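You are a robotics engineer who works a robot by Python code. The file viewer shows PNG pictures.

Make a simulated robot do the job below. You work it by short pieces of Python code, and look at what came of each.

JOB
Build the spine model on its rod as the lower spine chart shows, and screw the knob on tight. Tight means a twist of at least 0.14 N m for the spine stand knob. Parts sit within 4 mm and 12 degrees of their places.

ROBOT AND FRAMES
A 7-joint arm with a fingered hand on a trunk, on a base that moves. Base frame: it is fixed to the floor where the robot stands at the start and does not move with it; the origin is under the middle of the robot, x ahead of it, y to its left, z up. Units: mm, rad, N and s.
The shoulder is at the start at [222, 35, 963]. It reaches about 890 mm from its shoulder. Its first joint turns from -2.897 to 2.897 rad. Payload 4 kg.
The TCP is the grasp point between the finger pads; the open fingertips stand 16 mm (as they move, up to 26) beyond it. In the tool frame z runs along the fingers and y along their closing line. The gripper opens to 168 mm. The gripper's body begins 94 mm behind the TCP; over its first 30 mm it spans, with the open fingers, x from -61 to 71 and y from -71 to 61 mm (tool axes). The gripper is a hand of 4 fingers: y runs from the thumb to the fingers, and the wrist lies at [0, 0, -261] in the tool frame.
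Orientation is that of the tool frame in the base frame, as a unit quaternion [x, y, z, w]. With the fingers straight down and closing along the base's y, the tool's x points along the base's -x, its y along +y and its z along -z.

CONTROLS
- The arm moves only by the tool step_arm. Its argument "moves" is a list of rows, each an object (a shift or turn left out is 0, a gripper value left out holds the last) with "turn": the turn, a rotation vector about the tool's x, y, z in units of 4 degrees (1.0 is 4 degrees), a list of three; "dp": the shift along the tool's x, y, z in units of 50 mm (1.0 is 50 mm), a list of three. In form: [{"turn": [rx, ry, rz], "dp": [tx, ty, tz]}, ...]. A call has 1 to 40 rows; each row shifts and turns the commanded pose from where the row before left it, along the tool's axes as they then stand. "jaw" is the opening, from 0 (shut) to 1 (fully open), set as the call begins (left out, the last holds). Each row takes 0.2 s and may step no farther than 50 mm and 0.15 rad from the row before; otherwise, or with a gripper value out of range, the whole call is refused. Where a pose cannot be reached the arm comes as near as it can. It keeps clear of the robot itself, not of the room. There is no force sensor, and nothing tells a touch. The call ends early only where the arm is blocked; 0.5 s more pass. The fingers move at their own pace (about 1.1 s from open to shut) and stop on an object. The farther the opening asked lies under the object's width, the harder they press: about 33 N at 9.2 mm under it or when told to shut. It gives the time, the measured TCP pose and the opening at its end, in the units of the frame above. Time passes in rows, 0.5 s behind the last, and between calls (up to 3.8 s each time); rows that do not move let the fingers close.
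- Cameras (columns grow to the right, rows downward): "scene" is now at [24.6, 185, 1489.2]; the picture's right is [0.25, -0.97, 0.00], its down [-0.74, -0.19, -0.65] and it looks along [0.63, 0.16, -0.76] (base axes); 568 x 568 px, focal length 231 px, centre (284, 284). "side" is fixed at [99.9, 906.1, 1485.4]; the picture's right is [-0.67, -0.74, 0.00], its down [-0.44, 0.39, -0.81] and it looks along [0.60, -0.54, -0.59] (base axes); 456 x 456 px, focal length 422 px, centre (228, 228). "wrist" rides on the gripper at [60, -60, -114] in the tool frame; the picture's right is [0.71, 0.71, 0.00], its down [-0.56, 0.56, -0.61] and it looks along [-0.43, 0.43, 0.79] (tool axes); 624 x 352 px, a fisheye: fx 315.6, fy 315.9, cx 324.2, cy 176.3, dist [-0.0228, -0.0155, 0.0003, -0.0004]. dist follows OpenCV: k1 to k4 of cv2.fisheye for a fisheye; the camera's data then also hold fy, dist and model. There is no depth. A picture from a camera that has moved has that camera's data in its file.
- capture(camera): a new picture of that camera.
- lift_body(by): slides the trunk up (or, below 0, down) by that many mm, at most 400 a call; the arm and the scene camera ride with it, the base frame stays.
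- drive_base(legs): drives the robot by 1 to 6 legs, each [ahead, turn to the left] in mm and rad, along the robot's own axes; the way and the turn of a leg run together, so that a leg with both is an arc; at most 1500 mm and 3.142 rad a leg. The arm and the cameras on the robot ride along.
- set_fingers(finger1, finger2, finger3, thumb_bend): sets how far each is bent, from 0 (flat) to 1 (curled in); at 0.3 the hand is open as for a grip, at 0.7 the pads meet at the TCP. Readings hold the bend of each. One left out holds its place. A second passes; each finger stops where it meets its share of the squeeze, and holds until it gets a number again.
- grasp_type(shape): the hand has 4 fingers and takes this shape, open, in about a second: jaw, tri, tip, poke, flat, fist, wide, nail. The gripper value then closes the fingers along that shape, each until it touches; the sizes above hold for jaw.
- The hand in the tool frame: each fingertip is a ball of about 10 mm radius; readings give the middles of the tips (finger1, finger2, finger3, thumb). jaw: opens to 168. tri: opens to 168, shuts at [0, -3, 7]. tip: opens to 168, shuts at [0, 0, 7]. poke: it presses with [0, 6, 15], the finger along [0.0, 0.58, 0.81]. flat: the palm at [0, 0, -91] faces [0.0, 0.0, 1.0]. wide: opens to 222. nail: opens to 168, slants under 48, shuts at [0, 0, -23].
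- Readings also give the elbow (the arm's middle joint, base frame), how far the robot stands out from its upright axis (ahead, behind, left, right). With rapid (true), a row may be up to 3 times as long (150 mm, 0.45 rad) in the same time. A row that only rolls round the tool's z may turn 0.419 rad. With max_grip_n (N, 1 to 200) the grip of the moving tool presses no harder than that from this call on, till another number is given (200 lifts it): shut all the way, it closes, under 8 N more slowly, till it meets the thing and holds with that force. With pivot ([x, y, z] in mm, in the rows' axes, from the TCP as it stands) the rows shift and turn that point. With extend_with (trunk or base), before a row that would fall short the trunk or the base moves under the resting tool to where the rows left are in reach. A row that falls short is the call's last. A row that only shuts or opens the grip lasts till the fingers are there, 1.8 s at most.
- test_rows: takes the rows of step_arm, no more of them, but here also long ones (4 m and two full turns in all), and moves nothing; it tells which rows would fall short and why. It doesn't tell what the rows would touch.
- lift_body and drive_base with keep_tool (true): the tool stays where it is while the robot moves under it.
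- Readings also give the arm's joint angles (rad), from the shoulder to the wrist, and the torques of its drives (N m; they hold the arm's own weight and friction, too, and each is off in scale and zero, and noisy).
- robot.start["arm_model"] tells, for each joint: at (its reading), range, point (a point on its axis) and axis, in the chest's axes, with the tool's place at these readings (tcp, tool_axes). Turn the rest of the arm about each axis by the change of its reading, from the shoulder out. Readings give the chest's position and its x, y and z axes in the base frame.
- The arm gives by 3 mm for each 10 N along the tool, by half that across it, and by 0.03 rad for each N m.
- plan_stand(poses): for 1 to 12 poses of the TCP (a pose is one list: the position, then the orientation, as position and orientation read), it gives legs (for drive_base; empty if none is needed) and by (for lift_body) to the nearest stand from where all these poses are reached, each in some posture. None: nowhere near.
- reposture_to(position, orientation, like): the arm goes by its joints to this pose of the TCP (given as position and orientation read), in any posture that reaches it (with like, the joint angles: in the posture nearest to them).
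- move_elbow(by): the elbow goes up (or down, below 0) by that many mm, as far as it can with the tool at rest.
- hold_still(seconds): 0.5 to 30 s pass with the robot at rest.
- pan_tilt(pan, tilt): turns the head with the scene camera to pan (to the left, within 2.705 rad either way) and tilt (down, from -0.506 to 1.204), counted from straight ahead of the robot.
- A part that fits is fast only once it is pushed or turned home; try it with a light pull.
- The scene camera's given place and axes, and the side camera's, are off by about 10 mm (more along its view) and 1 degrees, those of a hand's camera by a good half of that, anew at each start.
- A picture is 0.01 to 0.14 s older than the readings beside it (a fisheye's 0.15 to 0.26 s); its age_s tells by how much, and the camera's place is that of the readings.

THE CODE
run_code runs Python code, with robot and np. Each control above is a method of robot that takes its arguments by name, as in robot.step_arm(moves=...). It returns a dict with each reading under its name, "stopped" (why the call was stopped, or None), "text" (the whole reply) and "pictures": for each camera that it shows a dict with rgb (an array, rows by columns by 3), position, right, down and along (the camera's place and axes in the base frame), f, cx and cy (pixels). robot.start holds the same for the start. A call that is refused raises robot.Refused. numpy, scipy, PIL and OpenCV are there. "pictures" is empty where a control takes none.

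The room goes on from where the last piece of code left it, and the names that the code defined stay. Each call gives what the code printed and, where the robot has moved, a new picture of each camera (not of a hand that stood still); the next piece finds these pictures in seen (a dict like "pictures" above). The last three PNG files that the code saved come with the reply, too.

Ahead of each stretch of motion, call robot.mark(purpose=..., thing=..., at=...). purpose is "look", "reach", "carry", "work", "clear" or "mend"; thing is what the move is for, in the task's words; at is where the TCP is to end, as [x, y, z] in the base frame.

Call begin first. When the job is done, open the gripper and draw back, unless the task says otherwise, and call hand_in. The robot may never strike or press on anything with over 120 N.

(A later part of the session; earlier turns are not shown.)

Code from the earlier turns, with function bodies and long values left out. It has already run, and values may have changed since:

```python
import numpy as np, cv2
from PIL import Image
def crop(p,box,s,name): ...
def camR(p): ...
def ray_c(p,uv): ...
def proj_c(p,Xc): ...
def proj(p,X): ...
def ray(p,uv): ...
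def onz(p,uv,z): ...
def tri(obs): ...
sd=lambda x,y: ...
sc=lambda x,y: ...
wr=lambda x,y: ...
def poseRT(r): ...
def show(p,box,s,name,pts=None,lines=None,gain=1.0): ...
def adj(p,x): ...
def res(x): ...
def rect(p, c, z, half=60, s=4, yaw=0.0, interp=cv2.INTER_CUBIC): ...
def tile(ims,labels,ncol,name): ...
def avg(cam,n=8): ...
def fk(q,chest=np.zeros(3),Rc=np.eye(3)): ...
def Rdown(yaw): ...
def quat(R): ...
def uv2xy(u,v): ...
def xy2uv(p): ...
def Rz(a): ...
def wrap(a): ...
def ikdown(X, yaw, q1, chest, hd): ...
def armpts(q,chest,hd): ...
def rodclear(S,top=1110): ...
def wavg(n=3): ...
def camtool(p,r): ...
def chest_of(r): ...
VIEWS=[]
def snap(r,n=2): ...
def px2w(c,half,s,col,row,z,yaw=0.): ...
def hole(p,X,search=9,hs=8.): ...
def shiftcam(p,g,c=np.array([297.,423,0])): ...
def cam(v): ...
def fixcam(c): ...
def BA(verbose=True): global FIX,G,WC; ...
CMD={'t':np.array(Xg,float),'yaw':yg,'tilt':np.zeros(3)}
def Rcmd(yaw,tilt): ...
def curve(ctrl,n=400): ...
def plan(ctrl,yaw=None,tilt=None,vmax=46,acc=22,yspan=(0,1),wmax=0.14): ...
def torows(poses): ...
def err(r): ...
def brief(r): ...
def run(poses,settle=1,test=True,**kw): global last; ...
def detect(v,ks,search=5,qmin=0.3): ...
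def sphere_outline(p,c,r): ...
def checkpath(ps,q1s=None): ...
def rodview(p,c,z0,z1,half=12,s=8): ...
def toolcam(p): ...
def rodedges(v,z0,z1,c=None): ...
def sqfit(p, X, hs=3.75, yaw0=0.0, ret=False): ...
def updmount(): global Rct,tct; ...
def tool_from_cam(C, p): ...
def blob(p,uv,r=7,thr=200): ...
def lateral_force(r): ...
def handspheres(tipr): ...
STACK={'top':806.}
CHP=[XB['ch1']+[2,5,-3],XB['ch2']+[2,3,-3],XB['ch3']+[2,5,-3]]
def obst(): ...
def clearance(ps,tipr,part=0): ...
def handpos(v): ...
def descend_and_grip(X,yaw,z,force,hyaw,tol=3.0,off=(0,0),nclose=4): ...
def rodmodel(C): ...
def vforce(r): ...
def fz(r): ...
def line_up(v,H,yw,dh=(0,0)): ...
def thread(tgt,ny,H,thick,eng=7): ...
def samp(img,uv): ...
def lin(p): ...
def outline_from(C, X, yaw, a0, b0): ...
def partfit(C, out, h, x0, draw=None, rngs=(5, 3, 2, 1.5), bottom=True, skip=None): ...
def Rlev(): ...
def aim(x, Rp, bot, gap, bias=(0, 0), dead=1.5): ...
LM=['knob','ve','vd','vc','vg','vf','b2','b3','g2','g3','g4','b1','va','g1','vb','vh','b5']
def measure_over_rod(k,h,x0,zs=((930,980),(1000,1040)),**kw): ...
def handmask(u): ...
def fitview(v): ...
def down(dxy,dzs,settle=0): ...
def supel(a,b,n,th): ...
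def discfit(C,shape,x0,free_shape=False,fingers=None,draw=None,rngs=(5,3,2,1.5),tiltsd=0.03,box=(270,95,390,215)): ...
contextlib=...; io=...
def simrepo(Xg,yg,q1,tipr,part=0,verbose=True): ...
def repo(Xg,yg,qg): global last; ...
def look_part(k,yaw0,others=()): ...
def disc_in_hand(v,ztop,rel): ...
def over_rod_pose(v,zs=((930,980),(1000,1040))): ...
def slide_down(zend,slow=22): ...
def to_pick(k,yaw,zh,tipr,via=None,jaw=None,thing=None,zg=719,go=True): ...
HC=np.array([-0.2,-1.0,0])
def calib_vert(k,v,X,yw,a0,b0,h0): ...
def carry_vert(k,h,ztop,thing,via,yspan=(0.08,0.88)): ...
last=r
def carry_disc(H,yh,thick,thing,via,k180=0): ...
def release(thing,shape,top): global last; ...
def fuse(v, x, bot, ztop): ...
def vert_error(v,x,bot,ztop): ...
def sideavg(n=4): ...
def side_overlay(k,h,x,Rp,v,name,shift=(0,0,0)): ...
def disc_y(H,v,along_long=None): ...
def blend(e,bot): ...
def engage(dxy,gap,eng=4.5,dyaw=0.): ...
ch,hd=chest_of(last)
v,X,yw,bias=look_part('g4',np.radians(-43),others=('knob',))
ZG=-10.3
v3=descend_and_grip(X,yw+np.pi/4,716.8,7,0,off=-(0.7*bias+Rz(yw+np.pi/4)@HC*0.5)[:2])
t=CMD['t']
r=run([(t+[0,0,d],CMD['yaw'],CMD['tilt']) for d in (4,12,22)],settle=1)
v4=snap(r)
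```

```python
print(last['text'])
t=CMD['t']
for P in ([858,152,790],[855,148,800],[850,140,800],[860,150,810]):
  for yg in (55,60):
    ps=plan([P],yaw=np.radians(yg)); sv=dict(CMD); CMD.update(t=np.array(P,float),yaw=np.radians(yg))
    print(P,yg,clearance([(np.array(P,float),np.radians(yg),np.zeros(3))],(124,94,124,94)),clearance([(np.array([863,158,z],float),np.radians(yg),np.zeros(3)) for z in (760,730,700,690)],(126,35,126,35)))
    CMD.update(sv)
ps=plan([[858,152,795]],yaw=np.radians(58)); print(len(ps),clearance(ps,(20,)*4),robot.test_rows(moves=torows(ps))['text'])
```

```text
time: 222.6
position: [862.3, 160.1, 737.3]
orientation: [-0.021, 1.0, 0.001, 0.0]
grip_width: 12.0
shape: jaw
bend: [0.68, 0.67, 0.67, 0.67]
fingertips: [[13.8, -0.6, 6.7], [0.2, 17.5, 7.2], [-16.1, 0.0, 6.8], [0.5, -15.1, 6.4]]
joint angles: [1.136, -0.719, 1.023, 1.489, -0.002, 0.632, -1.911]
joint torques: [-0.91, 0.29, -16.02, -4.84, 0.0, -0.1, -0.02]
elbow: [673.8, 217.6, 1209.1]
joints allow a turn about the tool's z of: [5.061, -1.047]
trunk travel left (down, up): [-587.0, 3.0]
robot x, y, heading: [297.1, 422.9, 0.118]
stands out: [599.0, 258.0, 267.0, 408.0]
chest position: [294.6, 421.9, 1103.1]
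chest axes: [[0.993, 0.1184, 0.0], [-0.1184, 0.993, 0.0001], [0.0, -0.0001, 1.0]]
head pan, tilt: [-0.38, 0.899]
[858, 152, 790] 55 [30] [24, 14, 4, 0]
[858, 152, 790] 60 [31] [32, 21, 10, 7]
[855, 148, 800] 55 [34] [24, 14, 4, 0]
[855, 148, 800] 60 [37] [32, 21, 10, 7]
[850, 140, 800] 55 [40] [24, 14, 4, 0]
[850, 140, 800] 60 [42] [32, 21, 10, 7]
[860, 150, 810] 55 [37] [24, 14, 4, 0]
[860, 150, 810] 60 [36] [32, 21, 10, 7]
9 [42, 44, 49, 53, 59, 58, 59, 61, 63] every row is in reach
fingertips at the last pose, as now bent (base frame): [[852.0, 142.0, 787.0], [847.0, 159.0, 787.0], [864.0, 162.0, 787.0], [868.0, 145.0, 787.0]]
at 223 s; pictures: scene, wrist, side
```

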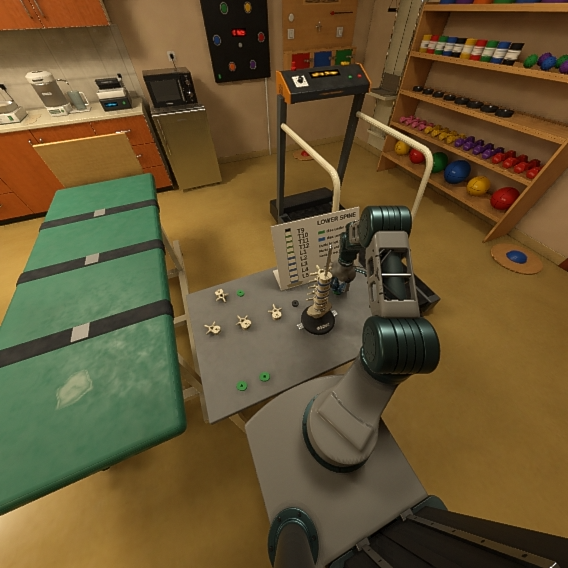

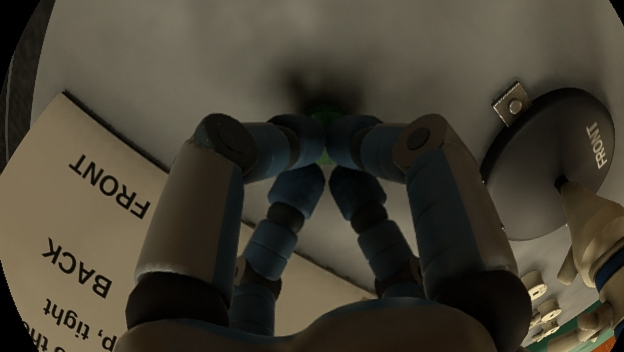

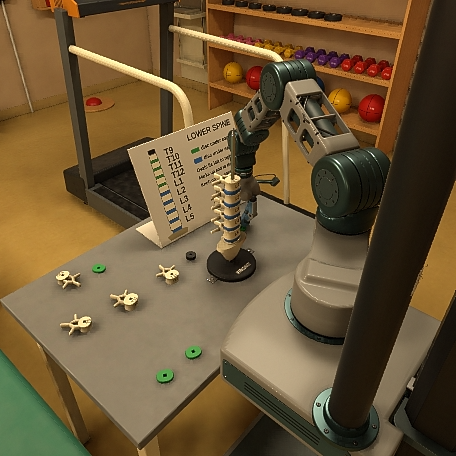

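```python
for yg in (-112,-115,-118):
  P=[858,146,800]
  ps=plan([[872,140,765],P],yaw=np.radians(yg),yspan=(0.0,1)); c=clearance(ps,(20,)*4)
  sv=dict(CMD); CMD.update(t=np.array(P,float),yaw=np.radians(yg))
  print(yg,c,clearance([(np.array(P,float),np.radians(yg),np.zeros(3))],(124,94,124,94)),clearance([(np.array([863,158,z],float),np.radians(yg),np.zeros(3)) for z in (760,730,700,690)],(126,35,126,35)))
  CMD.update(sv)
```

```text
-112 [41, 42, 43, 46, 50, 54, 60, 58, 57, 51, 40, 30, 22, 17, 16, 17, 19] [19] [18, 19, 19, 18]
-115 [41, 42, 43, 46, 50, 55, 60, 57, 56, 48, 37, 27, 20, 17, 17, 19, 21] [22] [22, 23, 19, 17]
-118 [41, 42, 43, 46, 49, 54, 59, 58, 56, 52, 42, 31, 23, 18, 17, 18, 22, 25] [25] [26, 25, 14, 11]
at 223 s; pictures: none, as the robot has not moved
```

```python
robot.mark(purpose='mend',thing='first green disc',at=[863,158,745])
ps=plan([[872,140,765],[858,146,800]],yaw=np.radians(-115)); r=run(ps,settle=0)
last=robot.grasp_type(shape='nail'); print(last['fingertips'])
robot.mark(purpose='reach',thing='first green disc',at=[863,158,700])
ps=plan([[863,158,750]],vmax=14,acc=8); r=run(ps,settle=2,jaw=42/168,max_grip_n=5); print(r['text'])
v,X,yw,bias=look_part('g4',np.radians(-43))
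```

```text
t 226.8 stop None pos [857.7, 144.4, 799.8] err [-0.3 -1.6 -0.2] [ 0.0006  0.0028 -0.0012] w 0.0 
  q [0.958, -0.45, 0.808, 1.644, 0.0, 0.691, 0.047] chest z 1103.6 rodclear 74 
  tips [[9.3, 0.0, 8.4], [0.3, 10.8, 7.5], [-10.3, -0.4, 8.5], [0.2, -10.4, 7.9]] tq [-0.96, 0.55, -15.24, -5.03, 0.04, 0.01, -0.05]
[[114.9, 0.1, -4.5], [0.6, 90.9, 7.9], [-114.0, -0.1, -3.8], [0.7, -89.2, 8.7]]
t 229.8 stop None pos [861.4, 157.1, 747.8] err [-1.6 -0.9 -2.2] [ 0.0017  0.0011 -0.0001] w 46.5 
  q [0.927, -0.438, 0.946, 1.609, 0.0, 0.588, 0.066] chest z 1103.6 rodclear 55 
  tips [[123.1, -0.7, -11.8], [-0.1, 32.9, -21.1], [-123.6, 0.1, -11.8], [-0.1, -30.5, -23.1]] tq [-0.66, 0.15, -15.64, -4.34, -0.01, -0.05, -0.02]
time: 229.8
position: [861.4, 157.1, 747.8]
orientation: [0.843, 0.537, 0.0, -0.001]
grip_width: 46.5
shape: nail
bend: [0.05, 0.64, 0.05, 0.45]
fingertips: [[123.1, -0.7, -11.8], [-0.1, 32.9, -21.1], [-123.6, 0.1, -11.8], [-0.1, -30.5, -23.1]]
joint angles: [0.927, -0.438, 0.946, 1.609, 0.0, 0.588, 0.066]
joint torques: [-0.66, 0.15, -15.64, -4.34, -0.01, -0.05, -0.02]
elbow: [687.6, 227.1, 1227.8]
joints allow a turn about the tool's z of: [3.142, -3.142]
trunk travel left (down, up): [-587.0, 3.0]
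robot x, y, heading: [297.1, 422.9, 0.118]
stands out: [621.0, 258.0, 267.0, 452.0]
chest position: [295.6, 423.8, 1103.6]
chest axes: [[0.993, 0.1184, 0.0], [-0.1184, 0.993, 0.0001], [0.0, -0.0001, 1.0]]
head pan, tilt: [-0.38, 0.899]
g4 [-2.6  3.6] 0.73 7.4 | 

g4 seen at [860.7 161.1 705.4] yaw -43.7 [7.49 7.44] [-0.025 -0.002  0.021  0.006] off map 4.2
hand-cmd [-2.5 -0.6 -3.2] part [860.7 161.1 705.4]
at 230 s; pictures: scene, wrist, side, a.png
```

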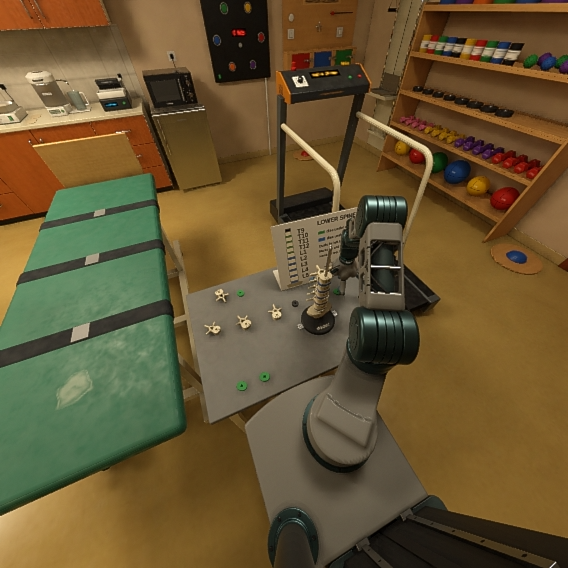

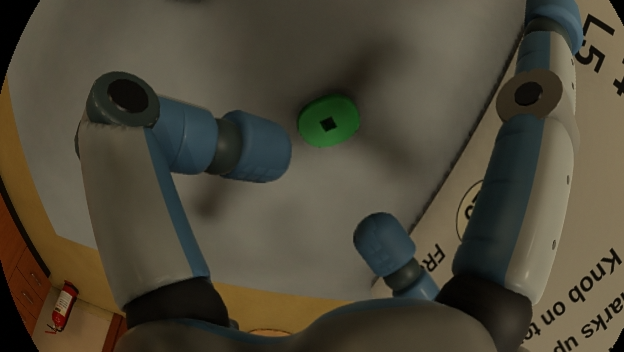

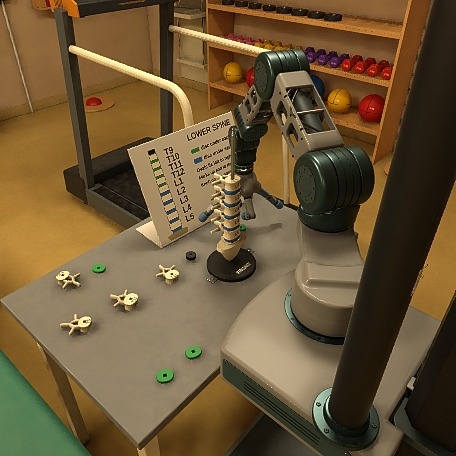

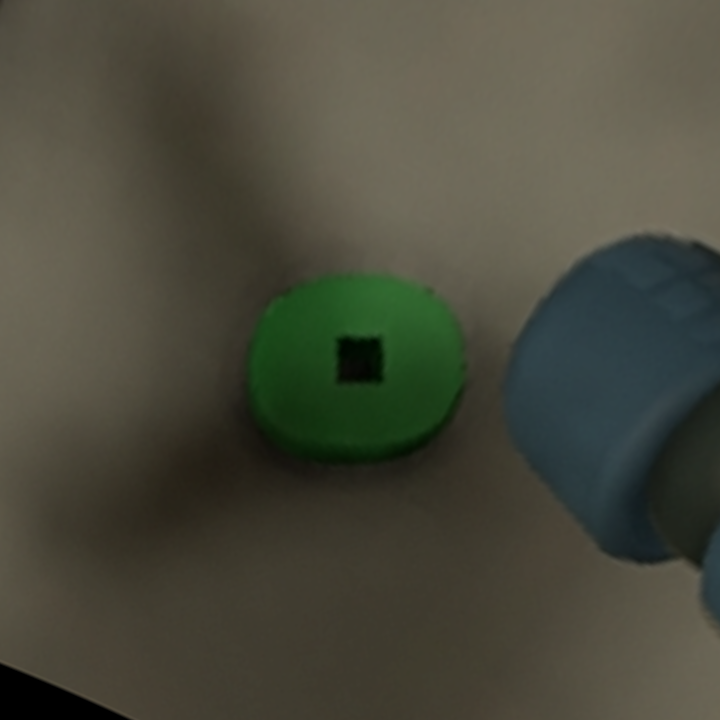

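```python
r=robot.capture(camera='wrist'); print(r['text'])
p=r['pictures']['wrist']; show(p,(140,70,460,310),4,'a.png',gain=1.6)
r=robot.capture(camera='side'); show(r['pictures']['side'],(185,160,305,250),9,'b.png',gain=1.3)
print(robot.start['text'][:3000])
```

```text
taken
time: 0.0
position: [539.2, 26.0, 1103.4]
orientation: [0.0, 1.0, 0.0, 0.001]
grip_width: 168.2
shape: jaw
bend: [0.3, 0.3, 0.3, 0.3]
fingertips: [[93.4, 0.2, 6.5], [0.1, 92.6, 6.7], [-93.0, 0.7, 6.9], [0.8, -93.3, 6.7]]
joint angles: [-0.213, 0.241, -0.007, 1.501, -0.009, 1.648, -1.59]
joint torques: [-0.71, 0.17, -8.47, -6.37, 0.0, -0.09, -0.01]
elbow: [256.0, 33.5, 1303.8]
trunk travel left (down, up): [-527.0, 63.0]
robot x, y, heading: [1.2, 0.2, 0.002]
stands out: [644.0, 255.0, 267.0, 267.0]
chest position: [-0.0, -0.2, 1042.7]
chest axes: [[1.0, 0.0, 0.0], [0.0, 1.0, -0.0001], [0.0, 0.0001, 1.0]]
head pan, tilt: [0.253, 0.862]
at 230 s; pictures: a.png, b.png
```

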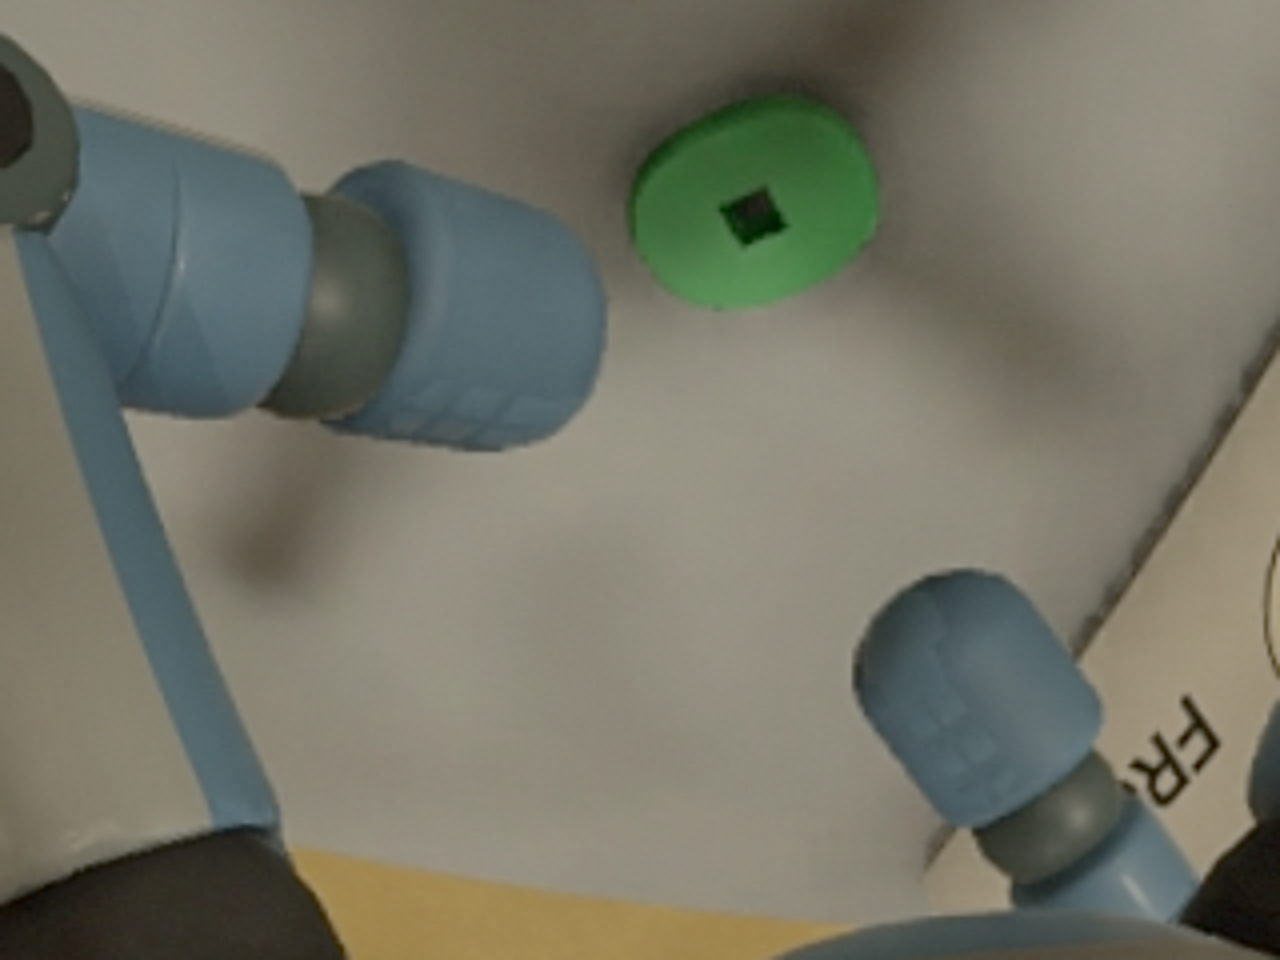

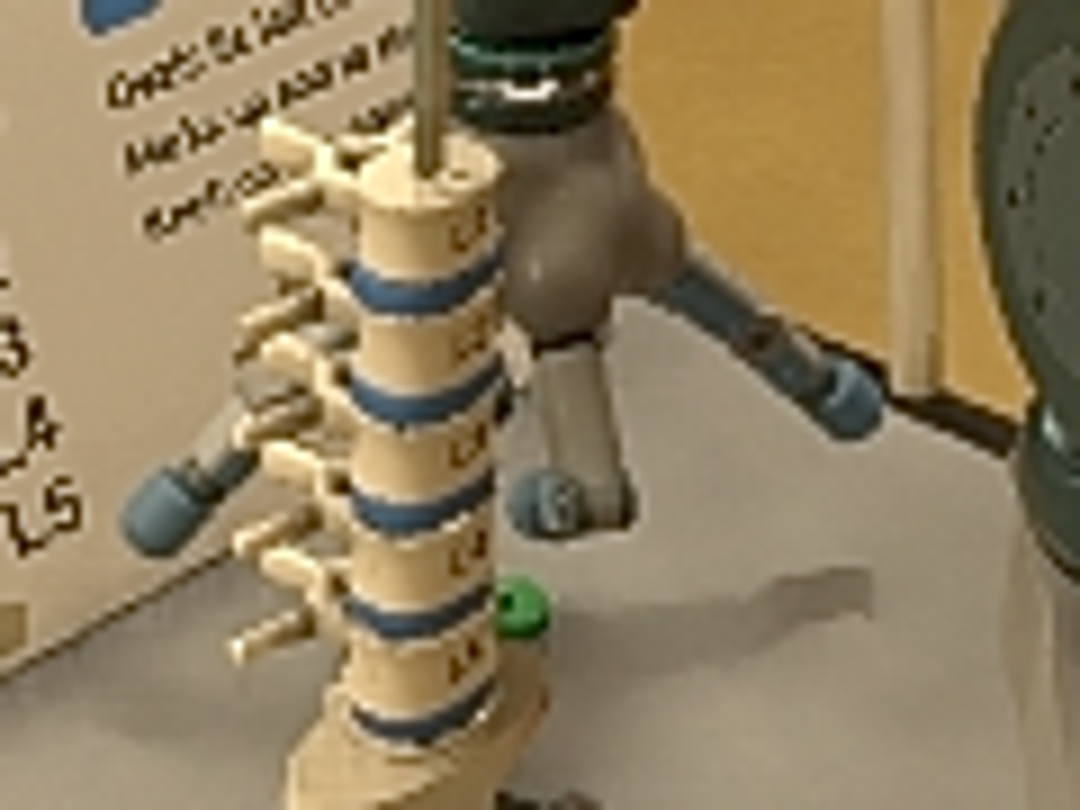

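```python
tg=X[:2]-0.6*bias[:2]
r=run(plan([[tg[0],tg[1],722],[tg[0],tg[1],696.5]],vmax=18,acc=9),settle=1); print('up',fz(r),r['bend'])
show(wavg(1)[0],(140,70,460,310),4,'a.png',gain=1.6)
```

```text
t 231.5 stop None pos [862.5, 161.6, 693.8] err [ 0.3  0.1 -2.7] [ 0.0017  0.0011 -0.0001] w 42.2 
  q [0.946, -0.469, 1.103, 1.529, -0.002, 0.511, 0.08] chest z 1103.0 rodclear 45 
  tips [[123.9, 0.6, -13.0], [0.0, 30.6, -23.7], [-124.8, 0.2, -13.5], [-0.1, -30.5, -23.1]] tq [-0.38, 0.26, -15.19, -3.86, -0.09, -0.16, -0.02]
up 2.9 [0.04, 0.66, 0.01, 0.45]
at 231 s; pictures: scene, wrist, side, a.png
```

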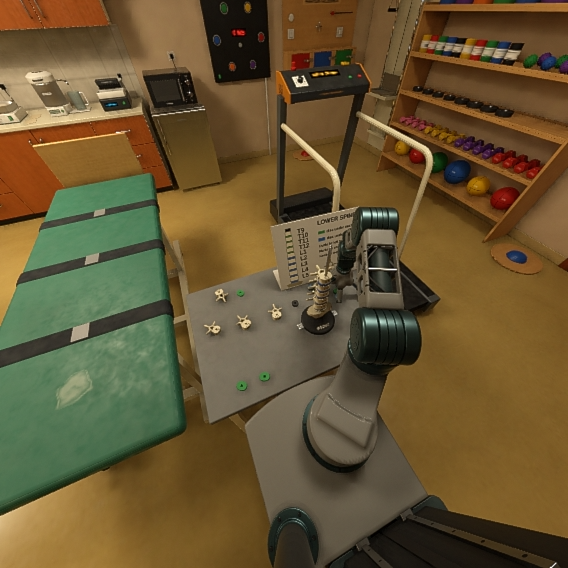

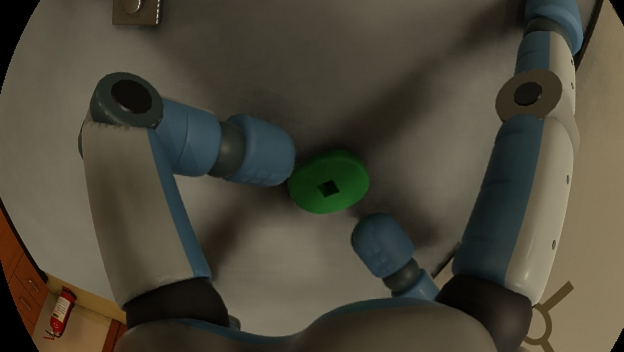

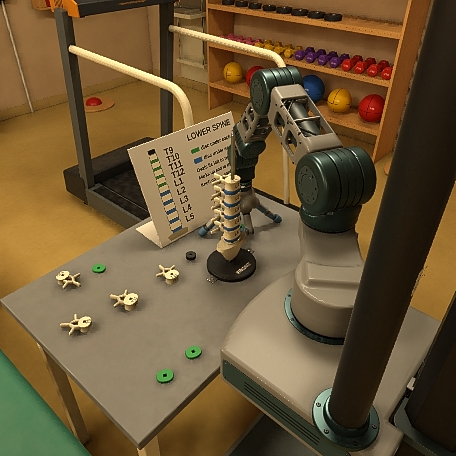

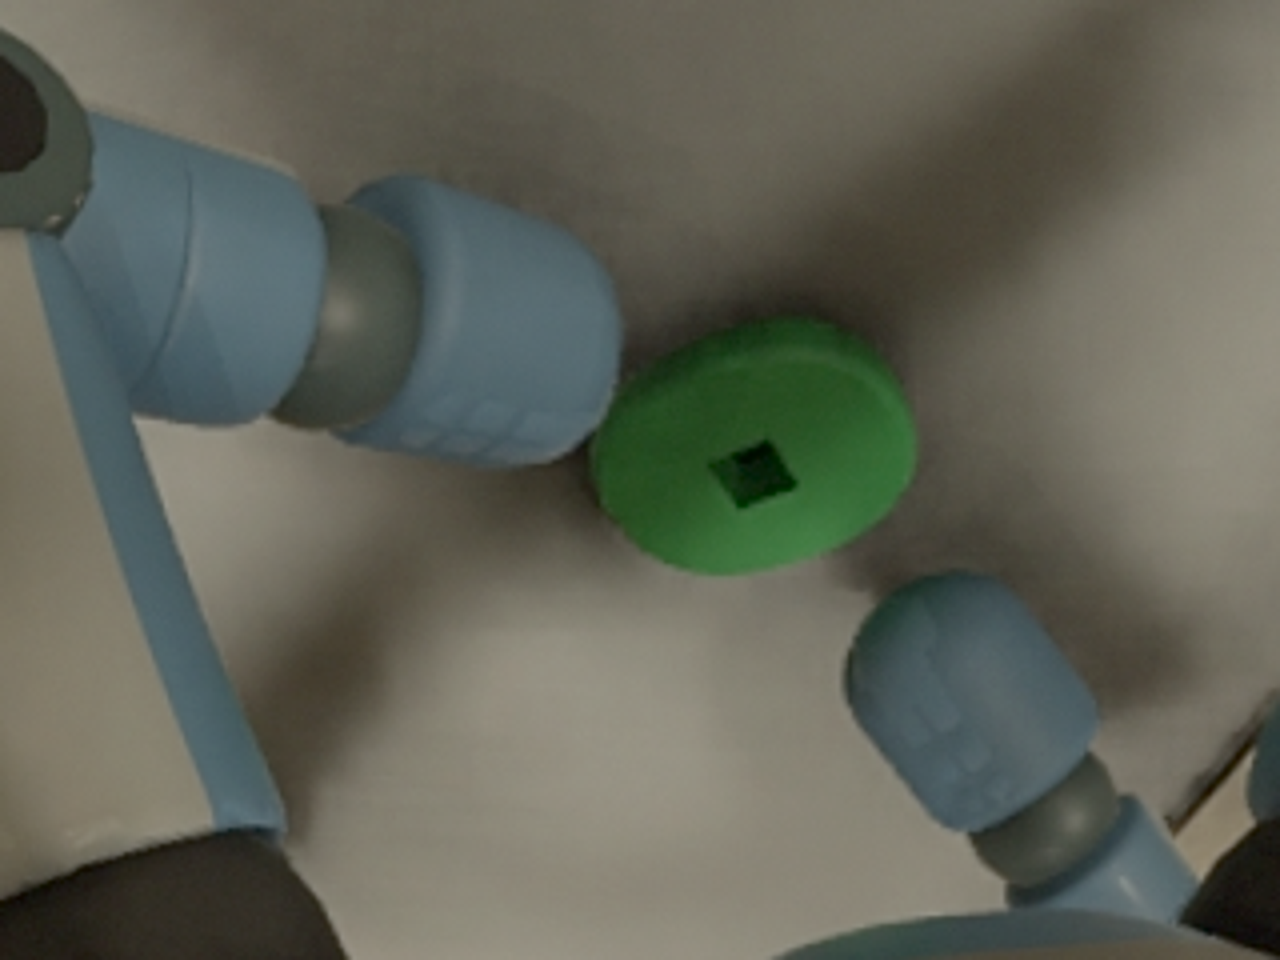

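```python
v5=snap(last,3); TC=toolcam(v5['p'])
def greenfit(TC,z0,c=(0,0,0)):
    H,uv,q,sz=hole(TC,np.array([c[0],c[1],z0]),search=12); return H,q,sz
for z0 in (4,8,12,16):
    H,q,sz=greenfit(TC,z0); Hs,yh,s2,sl=sqfit(TC,H,yaw0=np.radians(72))
    with contextlib.redirect_stdout(io.StringIO()) as f: O=outline_from(TC,Hs,yh,14.7,17.5)
    print(z0,Hs.round(1),np.degrees(yh).round(1),np.round(s2,2),f.getvalue().strip())
for vv in (VIEWS[-5],VIEWS[-2]):
    C=cam(vv); H=hole(C,np.array([862,159,705.4]),search=9)[0]; print(vv['r']['position'],H.round(1)); outline_from(C,H,np.radians(-43),14.7,17.5)
```

```text
4 [3.7 5.1 4. ] 72.1 [8.12 7.91] outline back 15.4 front 17.0 half-width 19.6, med res 0.29
8 [1.4 2.6 8. ] 72.1 [7.84 7.65] outline back 14.9 front 16.4 half-width 18.9, med res 0.29
12 [-0.9  0.2 12. ] 72.1 [7.55 7.38] outline back 14.3 front 15.8 half-width 18.2, med res 0.27
16 [-3.3 -2.2 16. ] 72.2 [7.26 7.11] outline back 13.8 front 15.2 half-width 17.6, med res 0.27
[862.0, 158.7, 718.4] [863.7 156.6 705.4]
outline back 14.2 front 14.2 half-width 17.0, med res 0.11
[861.4, 157.1, 747.8] [860.5 161.4 705.4]
outline back 12.8 front 14.2 half-width 16.8, med res 0.43
at 231 s; pictures: none, as the robot has not moved
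```

```python
r=down((0,0),[2.5,5],settle=1); print(r['bend'])
v5=snap(last,3); TC=toolcam(v5['p'])
for z0 in (12,16,20):
    H,q,sz=greenfit(TC,z0); Hs,yh,s2,sl=sqfit(TC,H,yaw0=np.radians(72)); print(z0,Hs.round(1),np.degrees(yh).round(1),np.round(s2,2))
show(v5['p'],(140,70,460,310),4,'a.png',gain=1.6)
```

```text
t 232.5 stop None pos [861.6, 160.4, 692.4] err [-0.6 -1.1  0.9] [-0.0011  0.0017 -0.0012] w 42.2 
  q [0.944, -0.468, 1.114, 1.522, 0.0, 0.508, 0.08] chest z 1103.0 rodclear 43 
  tips [[126.4, 0.0, -15.2], [0.0, 30.6, -23.7], [-125.5, 0.0, -15.0], [-0.1, -30.5, -23.1]] tq [-1.55, 0.1, -13.48, -3.65, -0.15, -0.34, 0.04]
side [-1.  -0.2] up 7.0
[0.02, 0.66, 0.0, 0.45]
12 [ 0.8  1.6 12. ] 72.7 [7.74 7.53]
16 [-1.6 -0.9 16. ] 72.6 [7.44 7.26]
20 [-4.  -3.3 20. ] 72.6 [7.14 6.99]
at 233 s; pictures: scene, wrist, side, a.png
```

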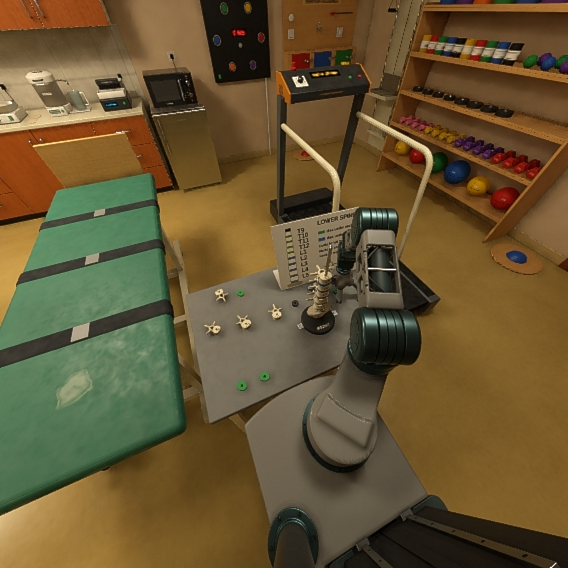

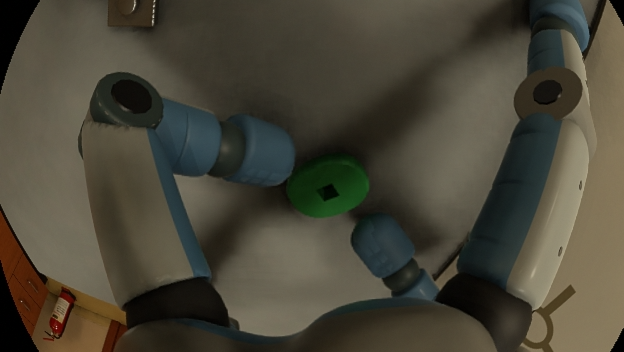

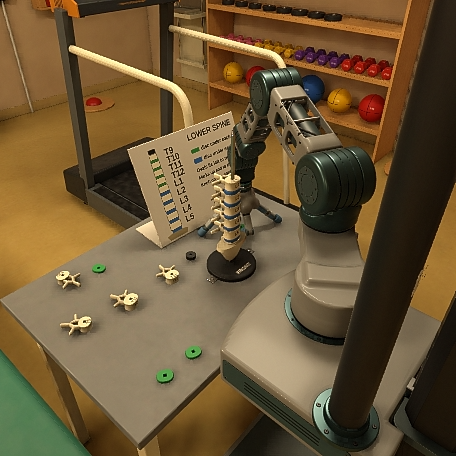

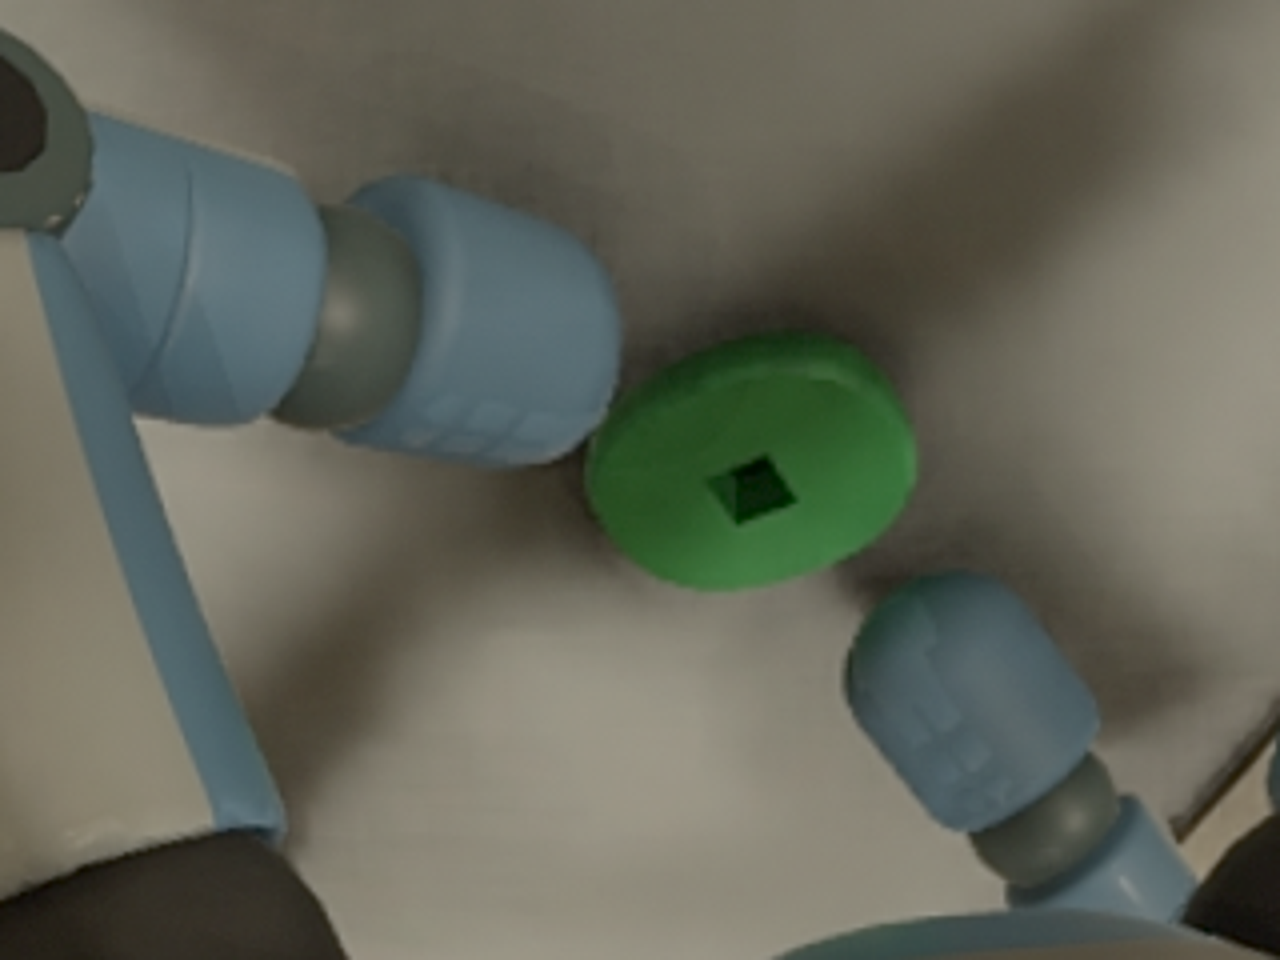

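```python
r=down((0,0.3),[2.5,5],settle=1); print(r['bend'])
v5=snap(last,3); TC=toolcam(v5['p'])
for z0 in (16,20):
    H,q,sz=greenfit(TC,z0); Hs,yh,s2,sl=sqfit(TC,H,yaw0=np.radians(72)); print(z0,Hs.round(1),np.degrees(yh).round(1),np.round(s2,2))
show(v5['p'],(140,70,460,310),4,'a.png',gain=1.6)
```

```text
t 233.7 stop None pos [862.0, 161.2, 690.9] err [-0.2 -0.6  4.4] [ 0.      0.     -0.0028] w 42.2 
  q [0.941, -0.466, 1.119, 1.517, -0.002, 0.504, 0.08] chest z 1102.0 rodclear 40 
  tips [[127.8, 0.0, -15.2], [0.0, 30.6, -23.7], [-126.6, 0.2, -15.7], [-0.1, -30.5, -23.1]] tq [-0.92, -0.02, -11.05, -2.65, -0.24, -0.73, -0.04]
side [-2.4  0.2] up 12.8
[0.0, 0.66, 0.0, 0.45]
16 [-0.7 -0.4 16. ] 72.8 [7.57 7.54]
20 [-3.2 -2.9 20. ] 72.8 [7.27 7.25]
at 234 s; pictures: scene, wrist, side, a.png
```

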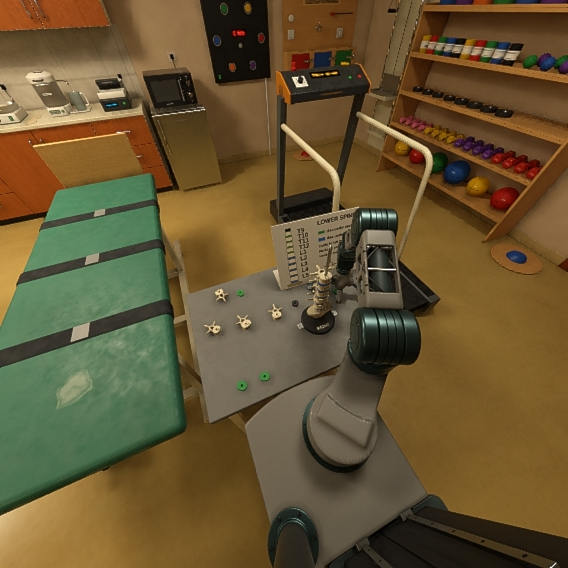

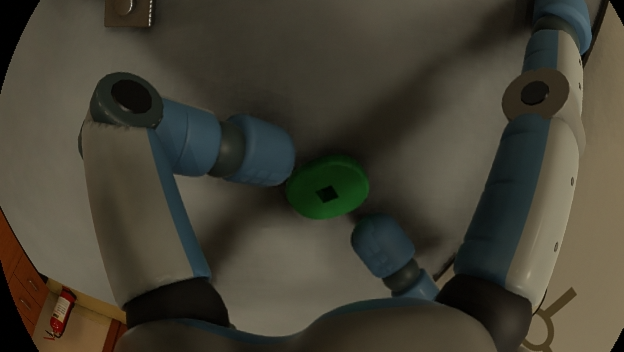

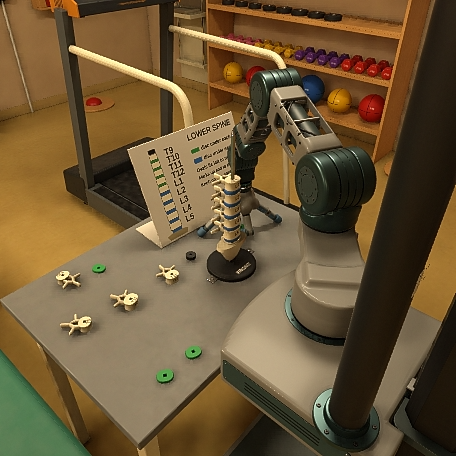

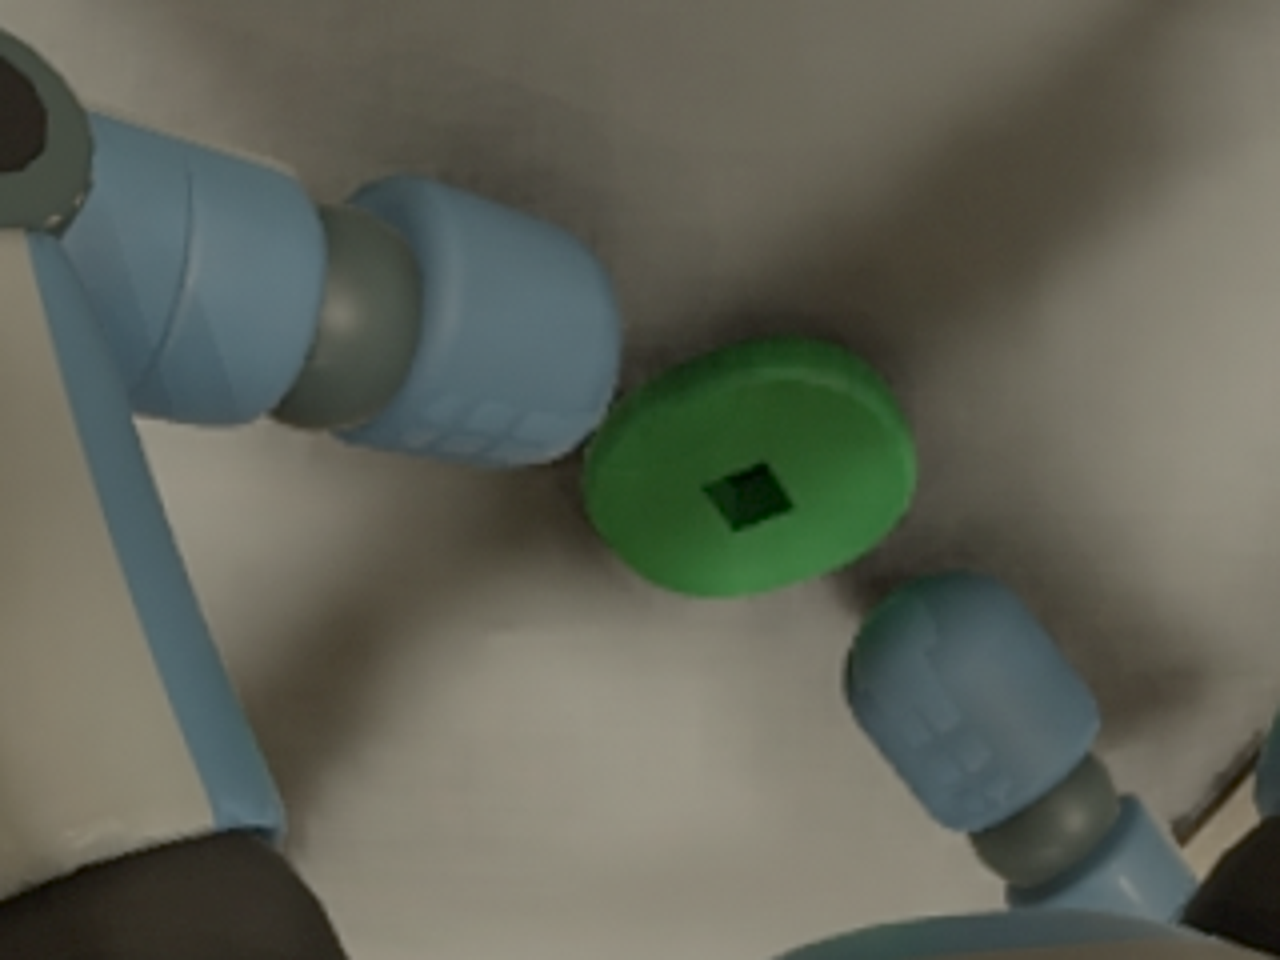

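```python
r=run([],settle=3,test=False,jaw=0,max_grip_n=5); print('up',fz(r),r['bend'])
v5=snap(last,2); TC=toolcam(v5['p'])
for z0 in (16,20):
    H,q,sz=greenfit(TC,z0); Hs,yh,s2,sl=sqfit(TC,H,yaw0=np.radians(72)); print(z0,Hs.round(1),np.degrees(yh).round(1),np.round(s2,2))
show(v5['p'],(140,70,460,310),4,'a.png',gain=1.6)
```

```text
t 235.2 stop None pos [862.2, 161.3, 691.1] err [ 0.  -0.5  4.6] [ 0.      0.     -0.0028] w 22.7 
  q [0.941, -0.466, 1.119, 1.517, 0.0, 0.504, 0.08] chest z 1102.0 rodclear 40 
  tips [[127.8, 0.0, -15.2], [-0.3, 19.4, -23.7], [-127.1, 0.3, -14.9], [-0.6, -20.0, -23.3]] tq [-0.93, 0.05, -10.97, -2.58, -0.16, -0.61, -0.04]
up 13.0 [0.0, 0.73, 0.0, 0.5]
16 [-0.8 -1.3 16. ] 83.8 [7.56 7.47]
20 [-3.2 -3.8 20. ] 83.2 [7.31 7.2 ]
at 235 s; pictures: scene, wrist, side, a.png
```

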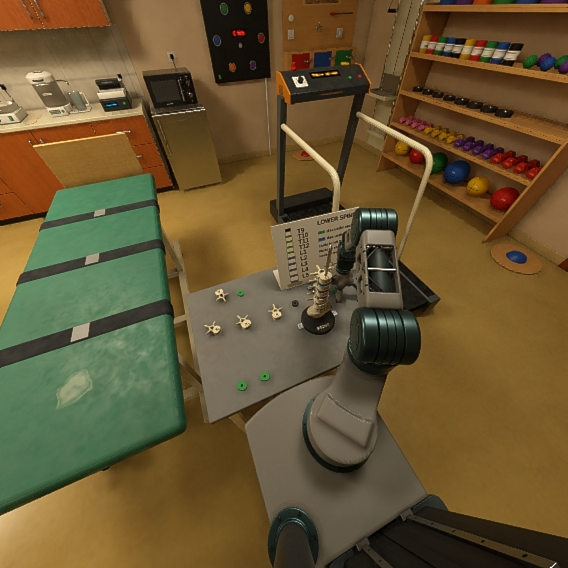

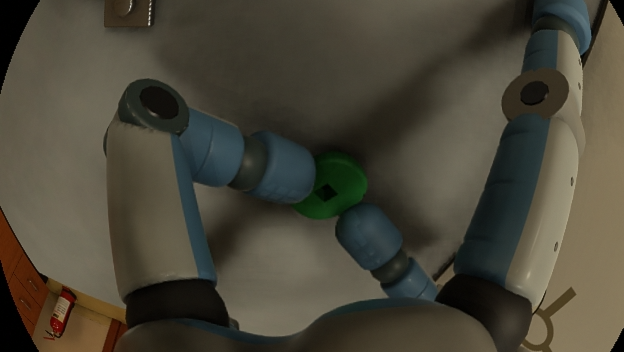

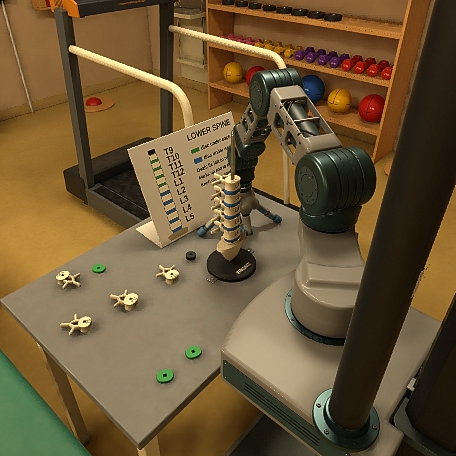

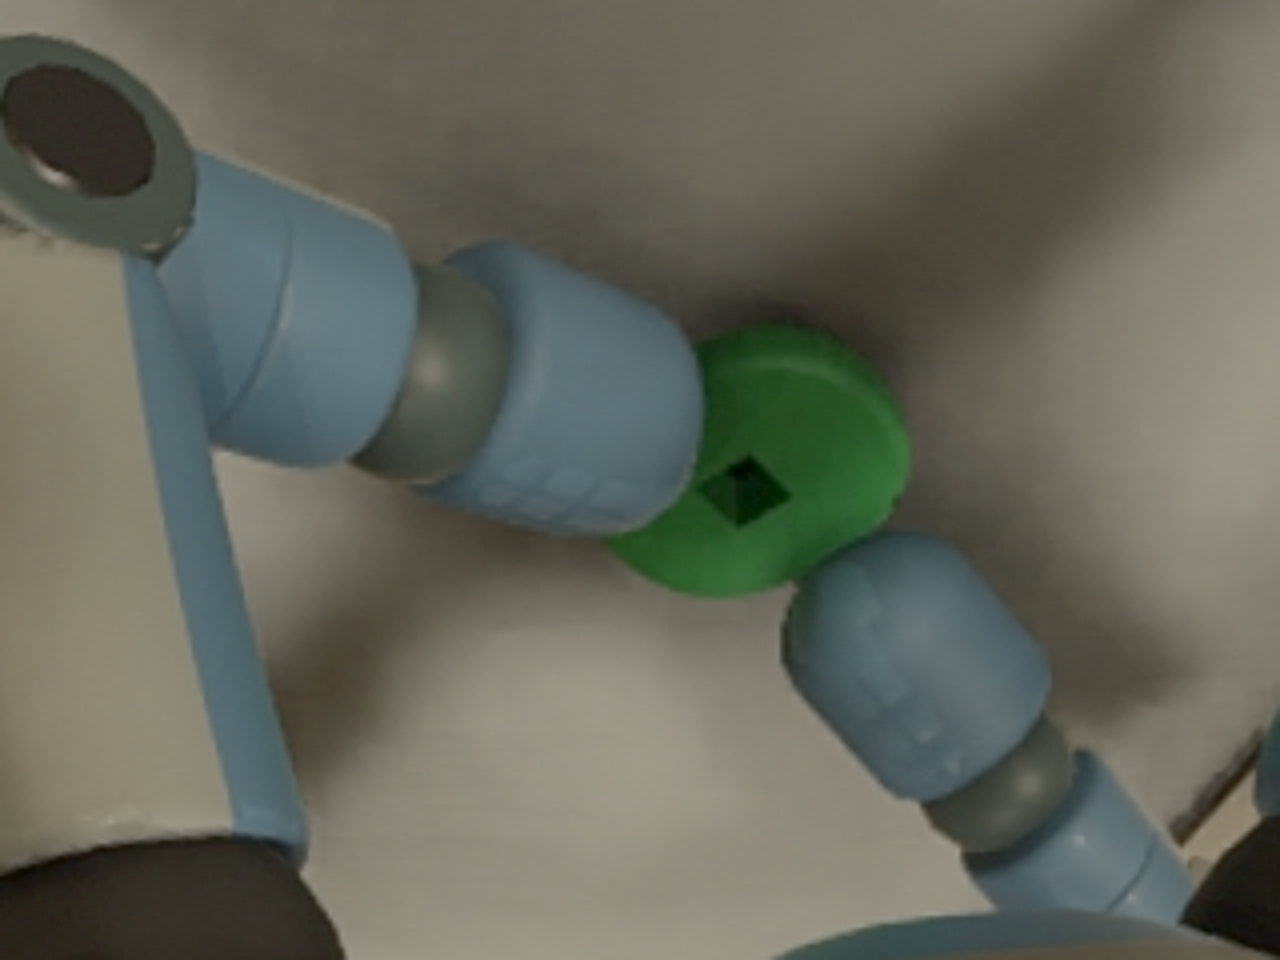

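```python
robot.mark(purpose='carry',thing='first green disc',at=[752,298,1030])
t=CMD['t']; r=run([(t+[0,0,d],CMD['yaw'],CMD['tilt']) for d in (6,14,22,30,38)],settle=1); print(r['bend'])
v5=snap(last,2); TC=toolcam(v5['p'])
for z0 in (16,):
    H,q,sz=greenfit(TC,z0); Hs,yh,s2,sl=sqfit(TC,H,yaw0=np.radians(84)); print(z0,Hs.round(1),np.degrees(yh).round(1),np.round(s2,2),q)
show(v5['p'],(140,70,460,310),4,'a.png',gain=1.6)
```

```text
t 236.9 stop None pos [860.3, 161.1, 722.6] err [-1.9 -0.7 -1.9] [ 0.0006  0.0028 -0.0012] w 22.2 
  q [0.946, -0.473, 1.016, 1.581, 0.0, 0.548, 0.082] chest z 1102.6 rodclear 47 
  tips [[108.0, 0.2, -0.9], [-0.3, 19.4, -23.7], [-104.2, -0.2, 0.4], [-0.6, -20.0, -23.3]] tq [-0.89, 0.25, -15.58, -4.35, -0.05, -0.07, -0.01]
[0.18, 0.73, 0.21, 0.5]
16 [-1.  -1.4 16. ] 84.9 [7.6 7.5] 0.611058767234879
at 237 s; pictures: scene, wrist, side, a.png
```

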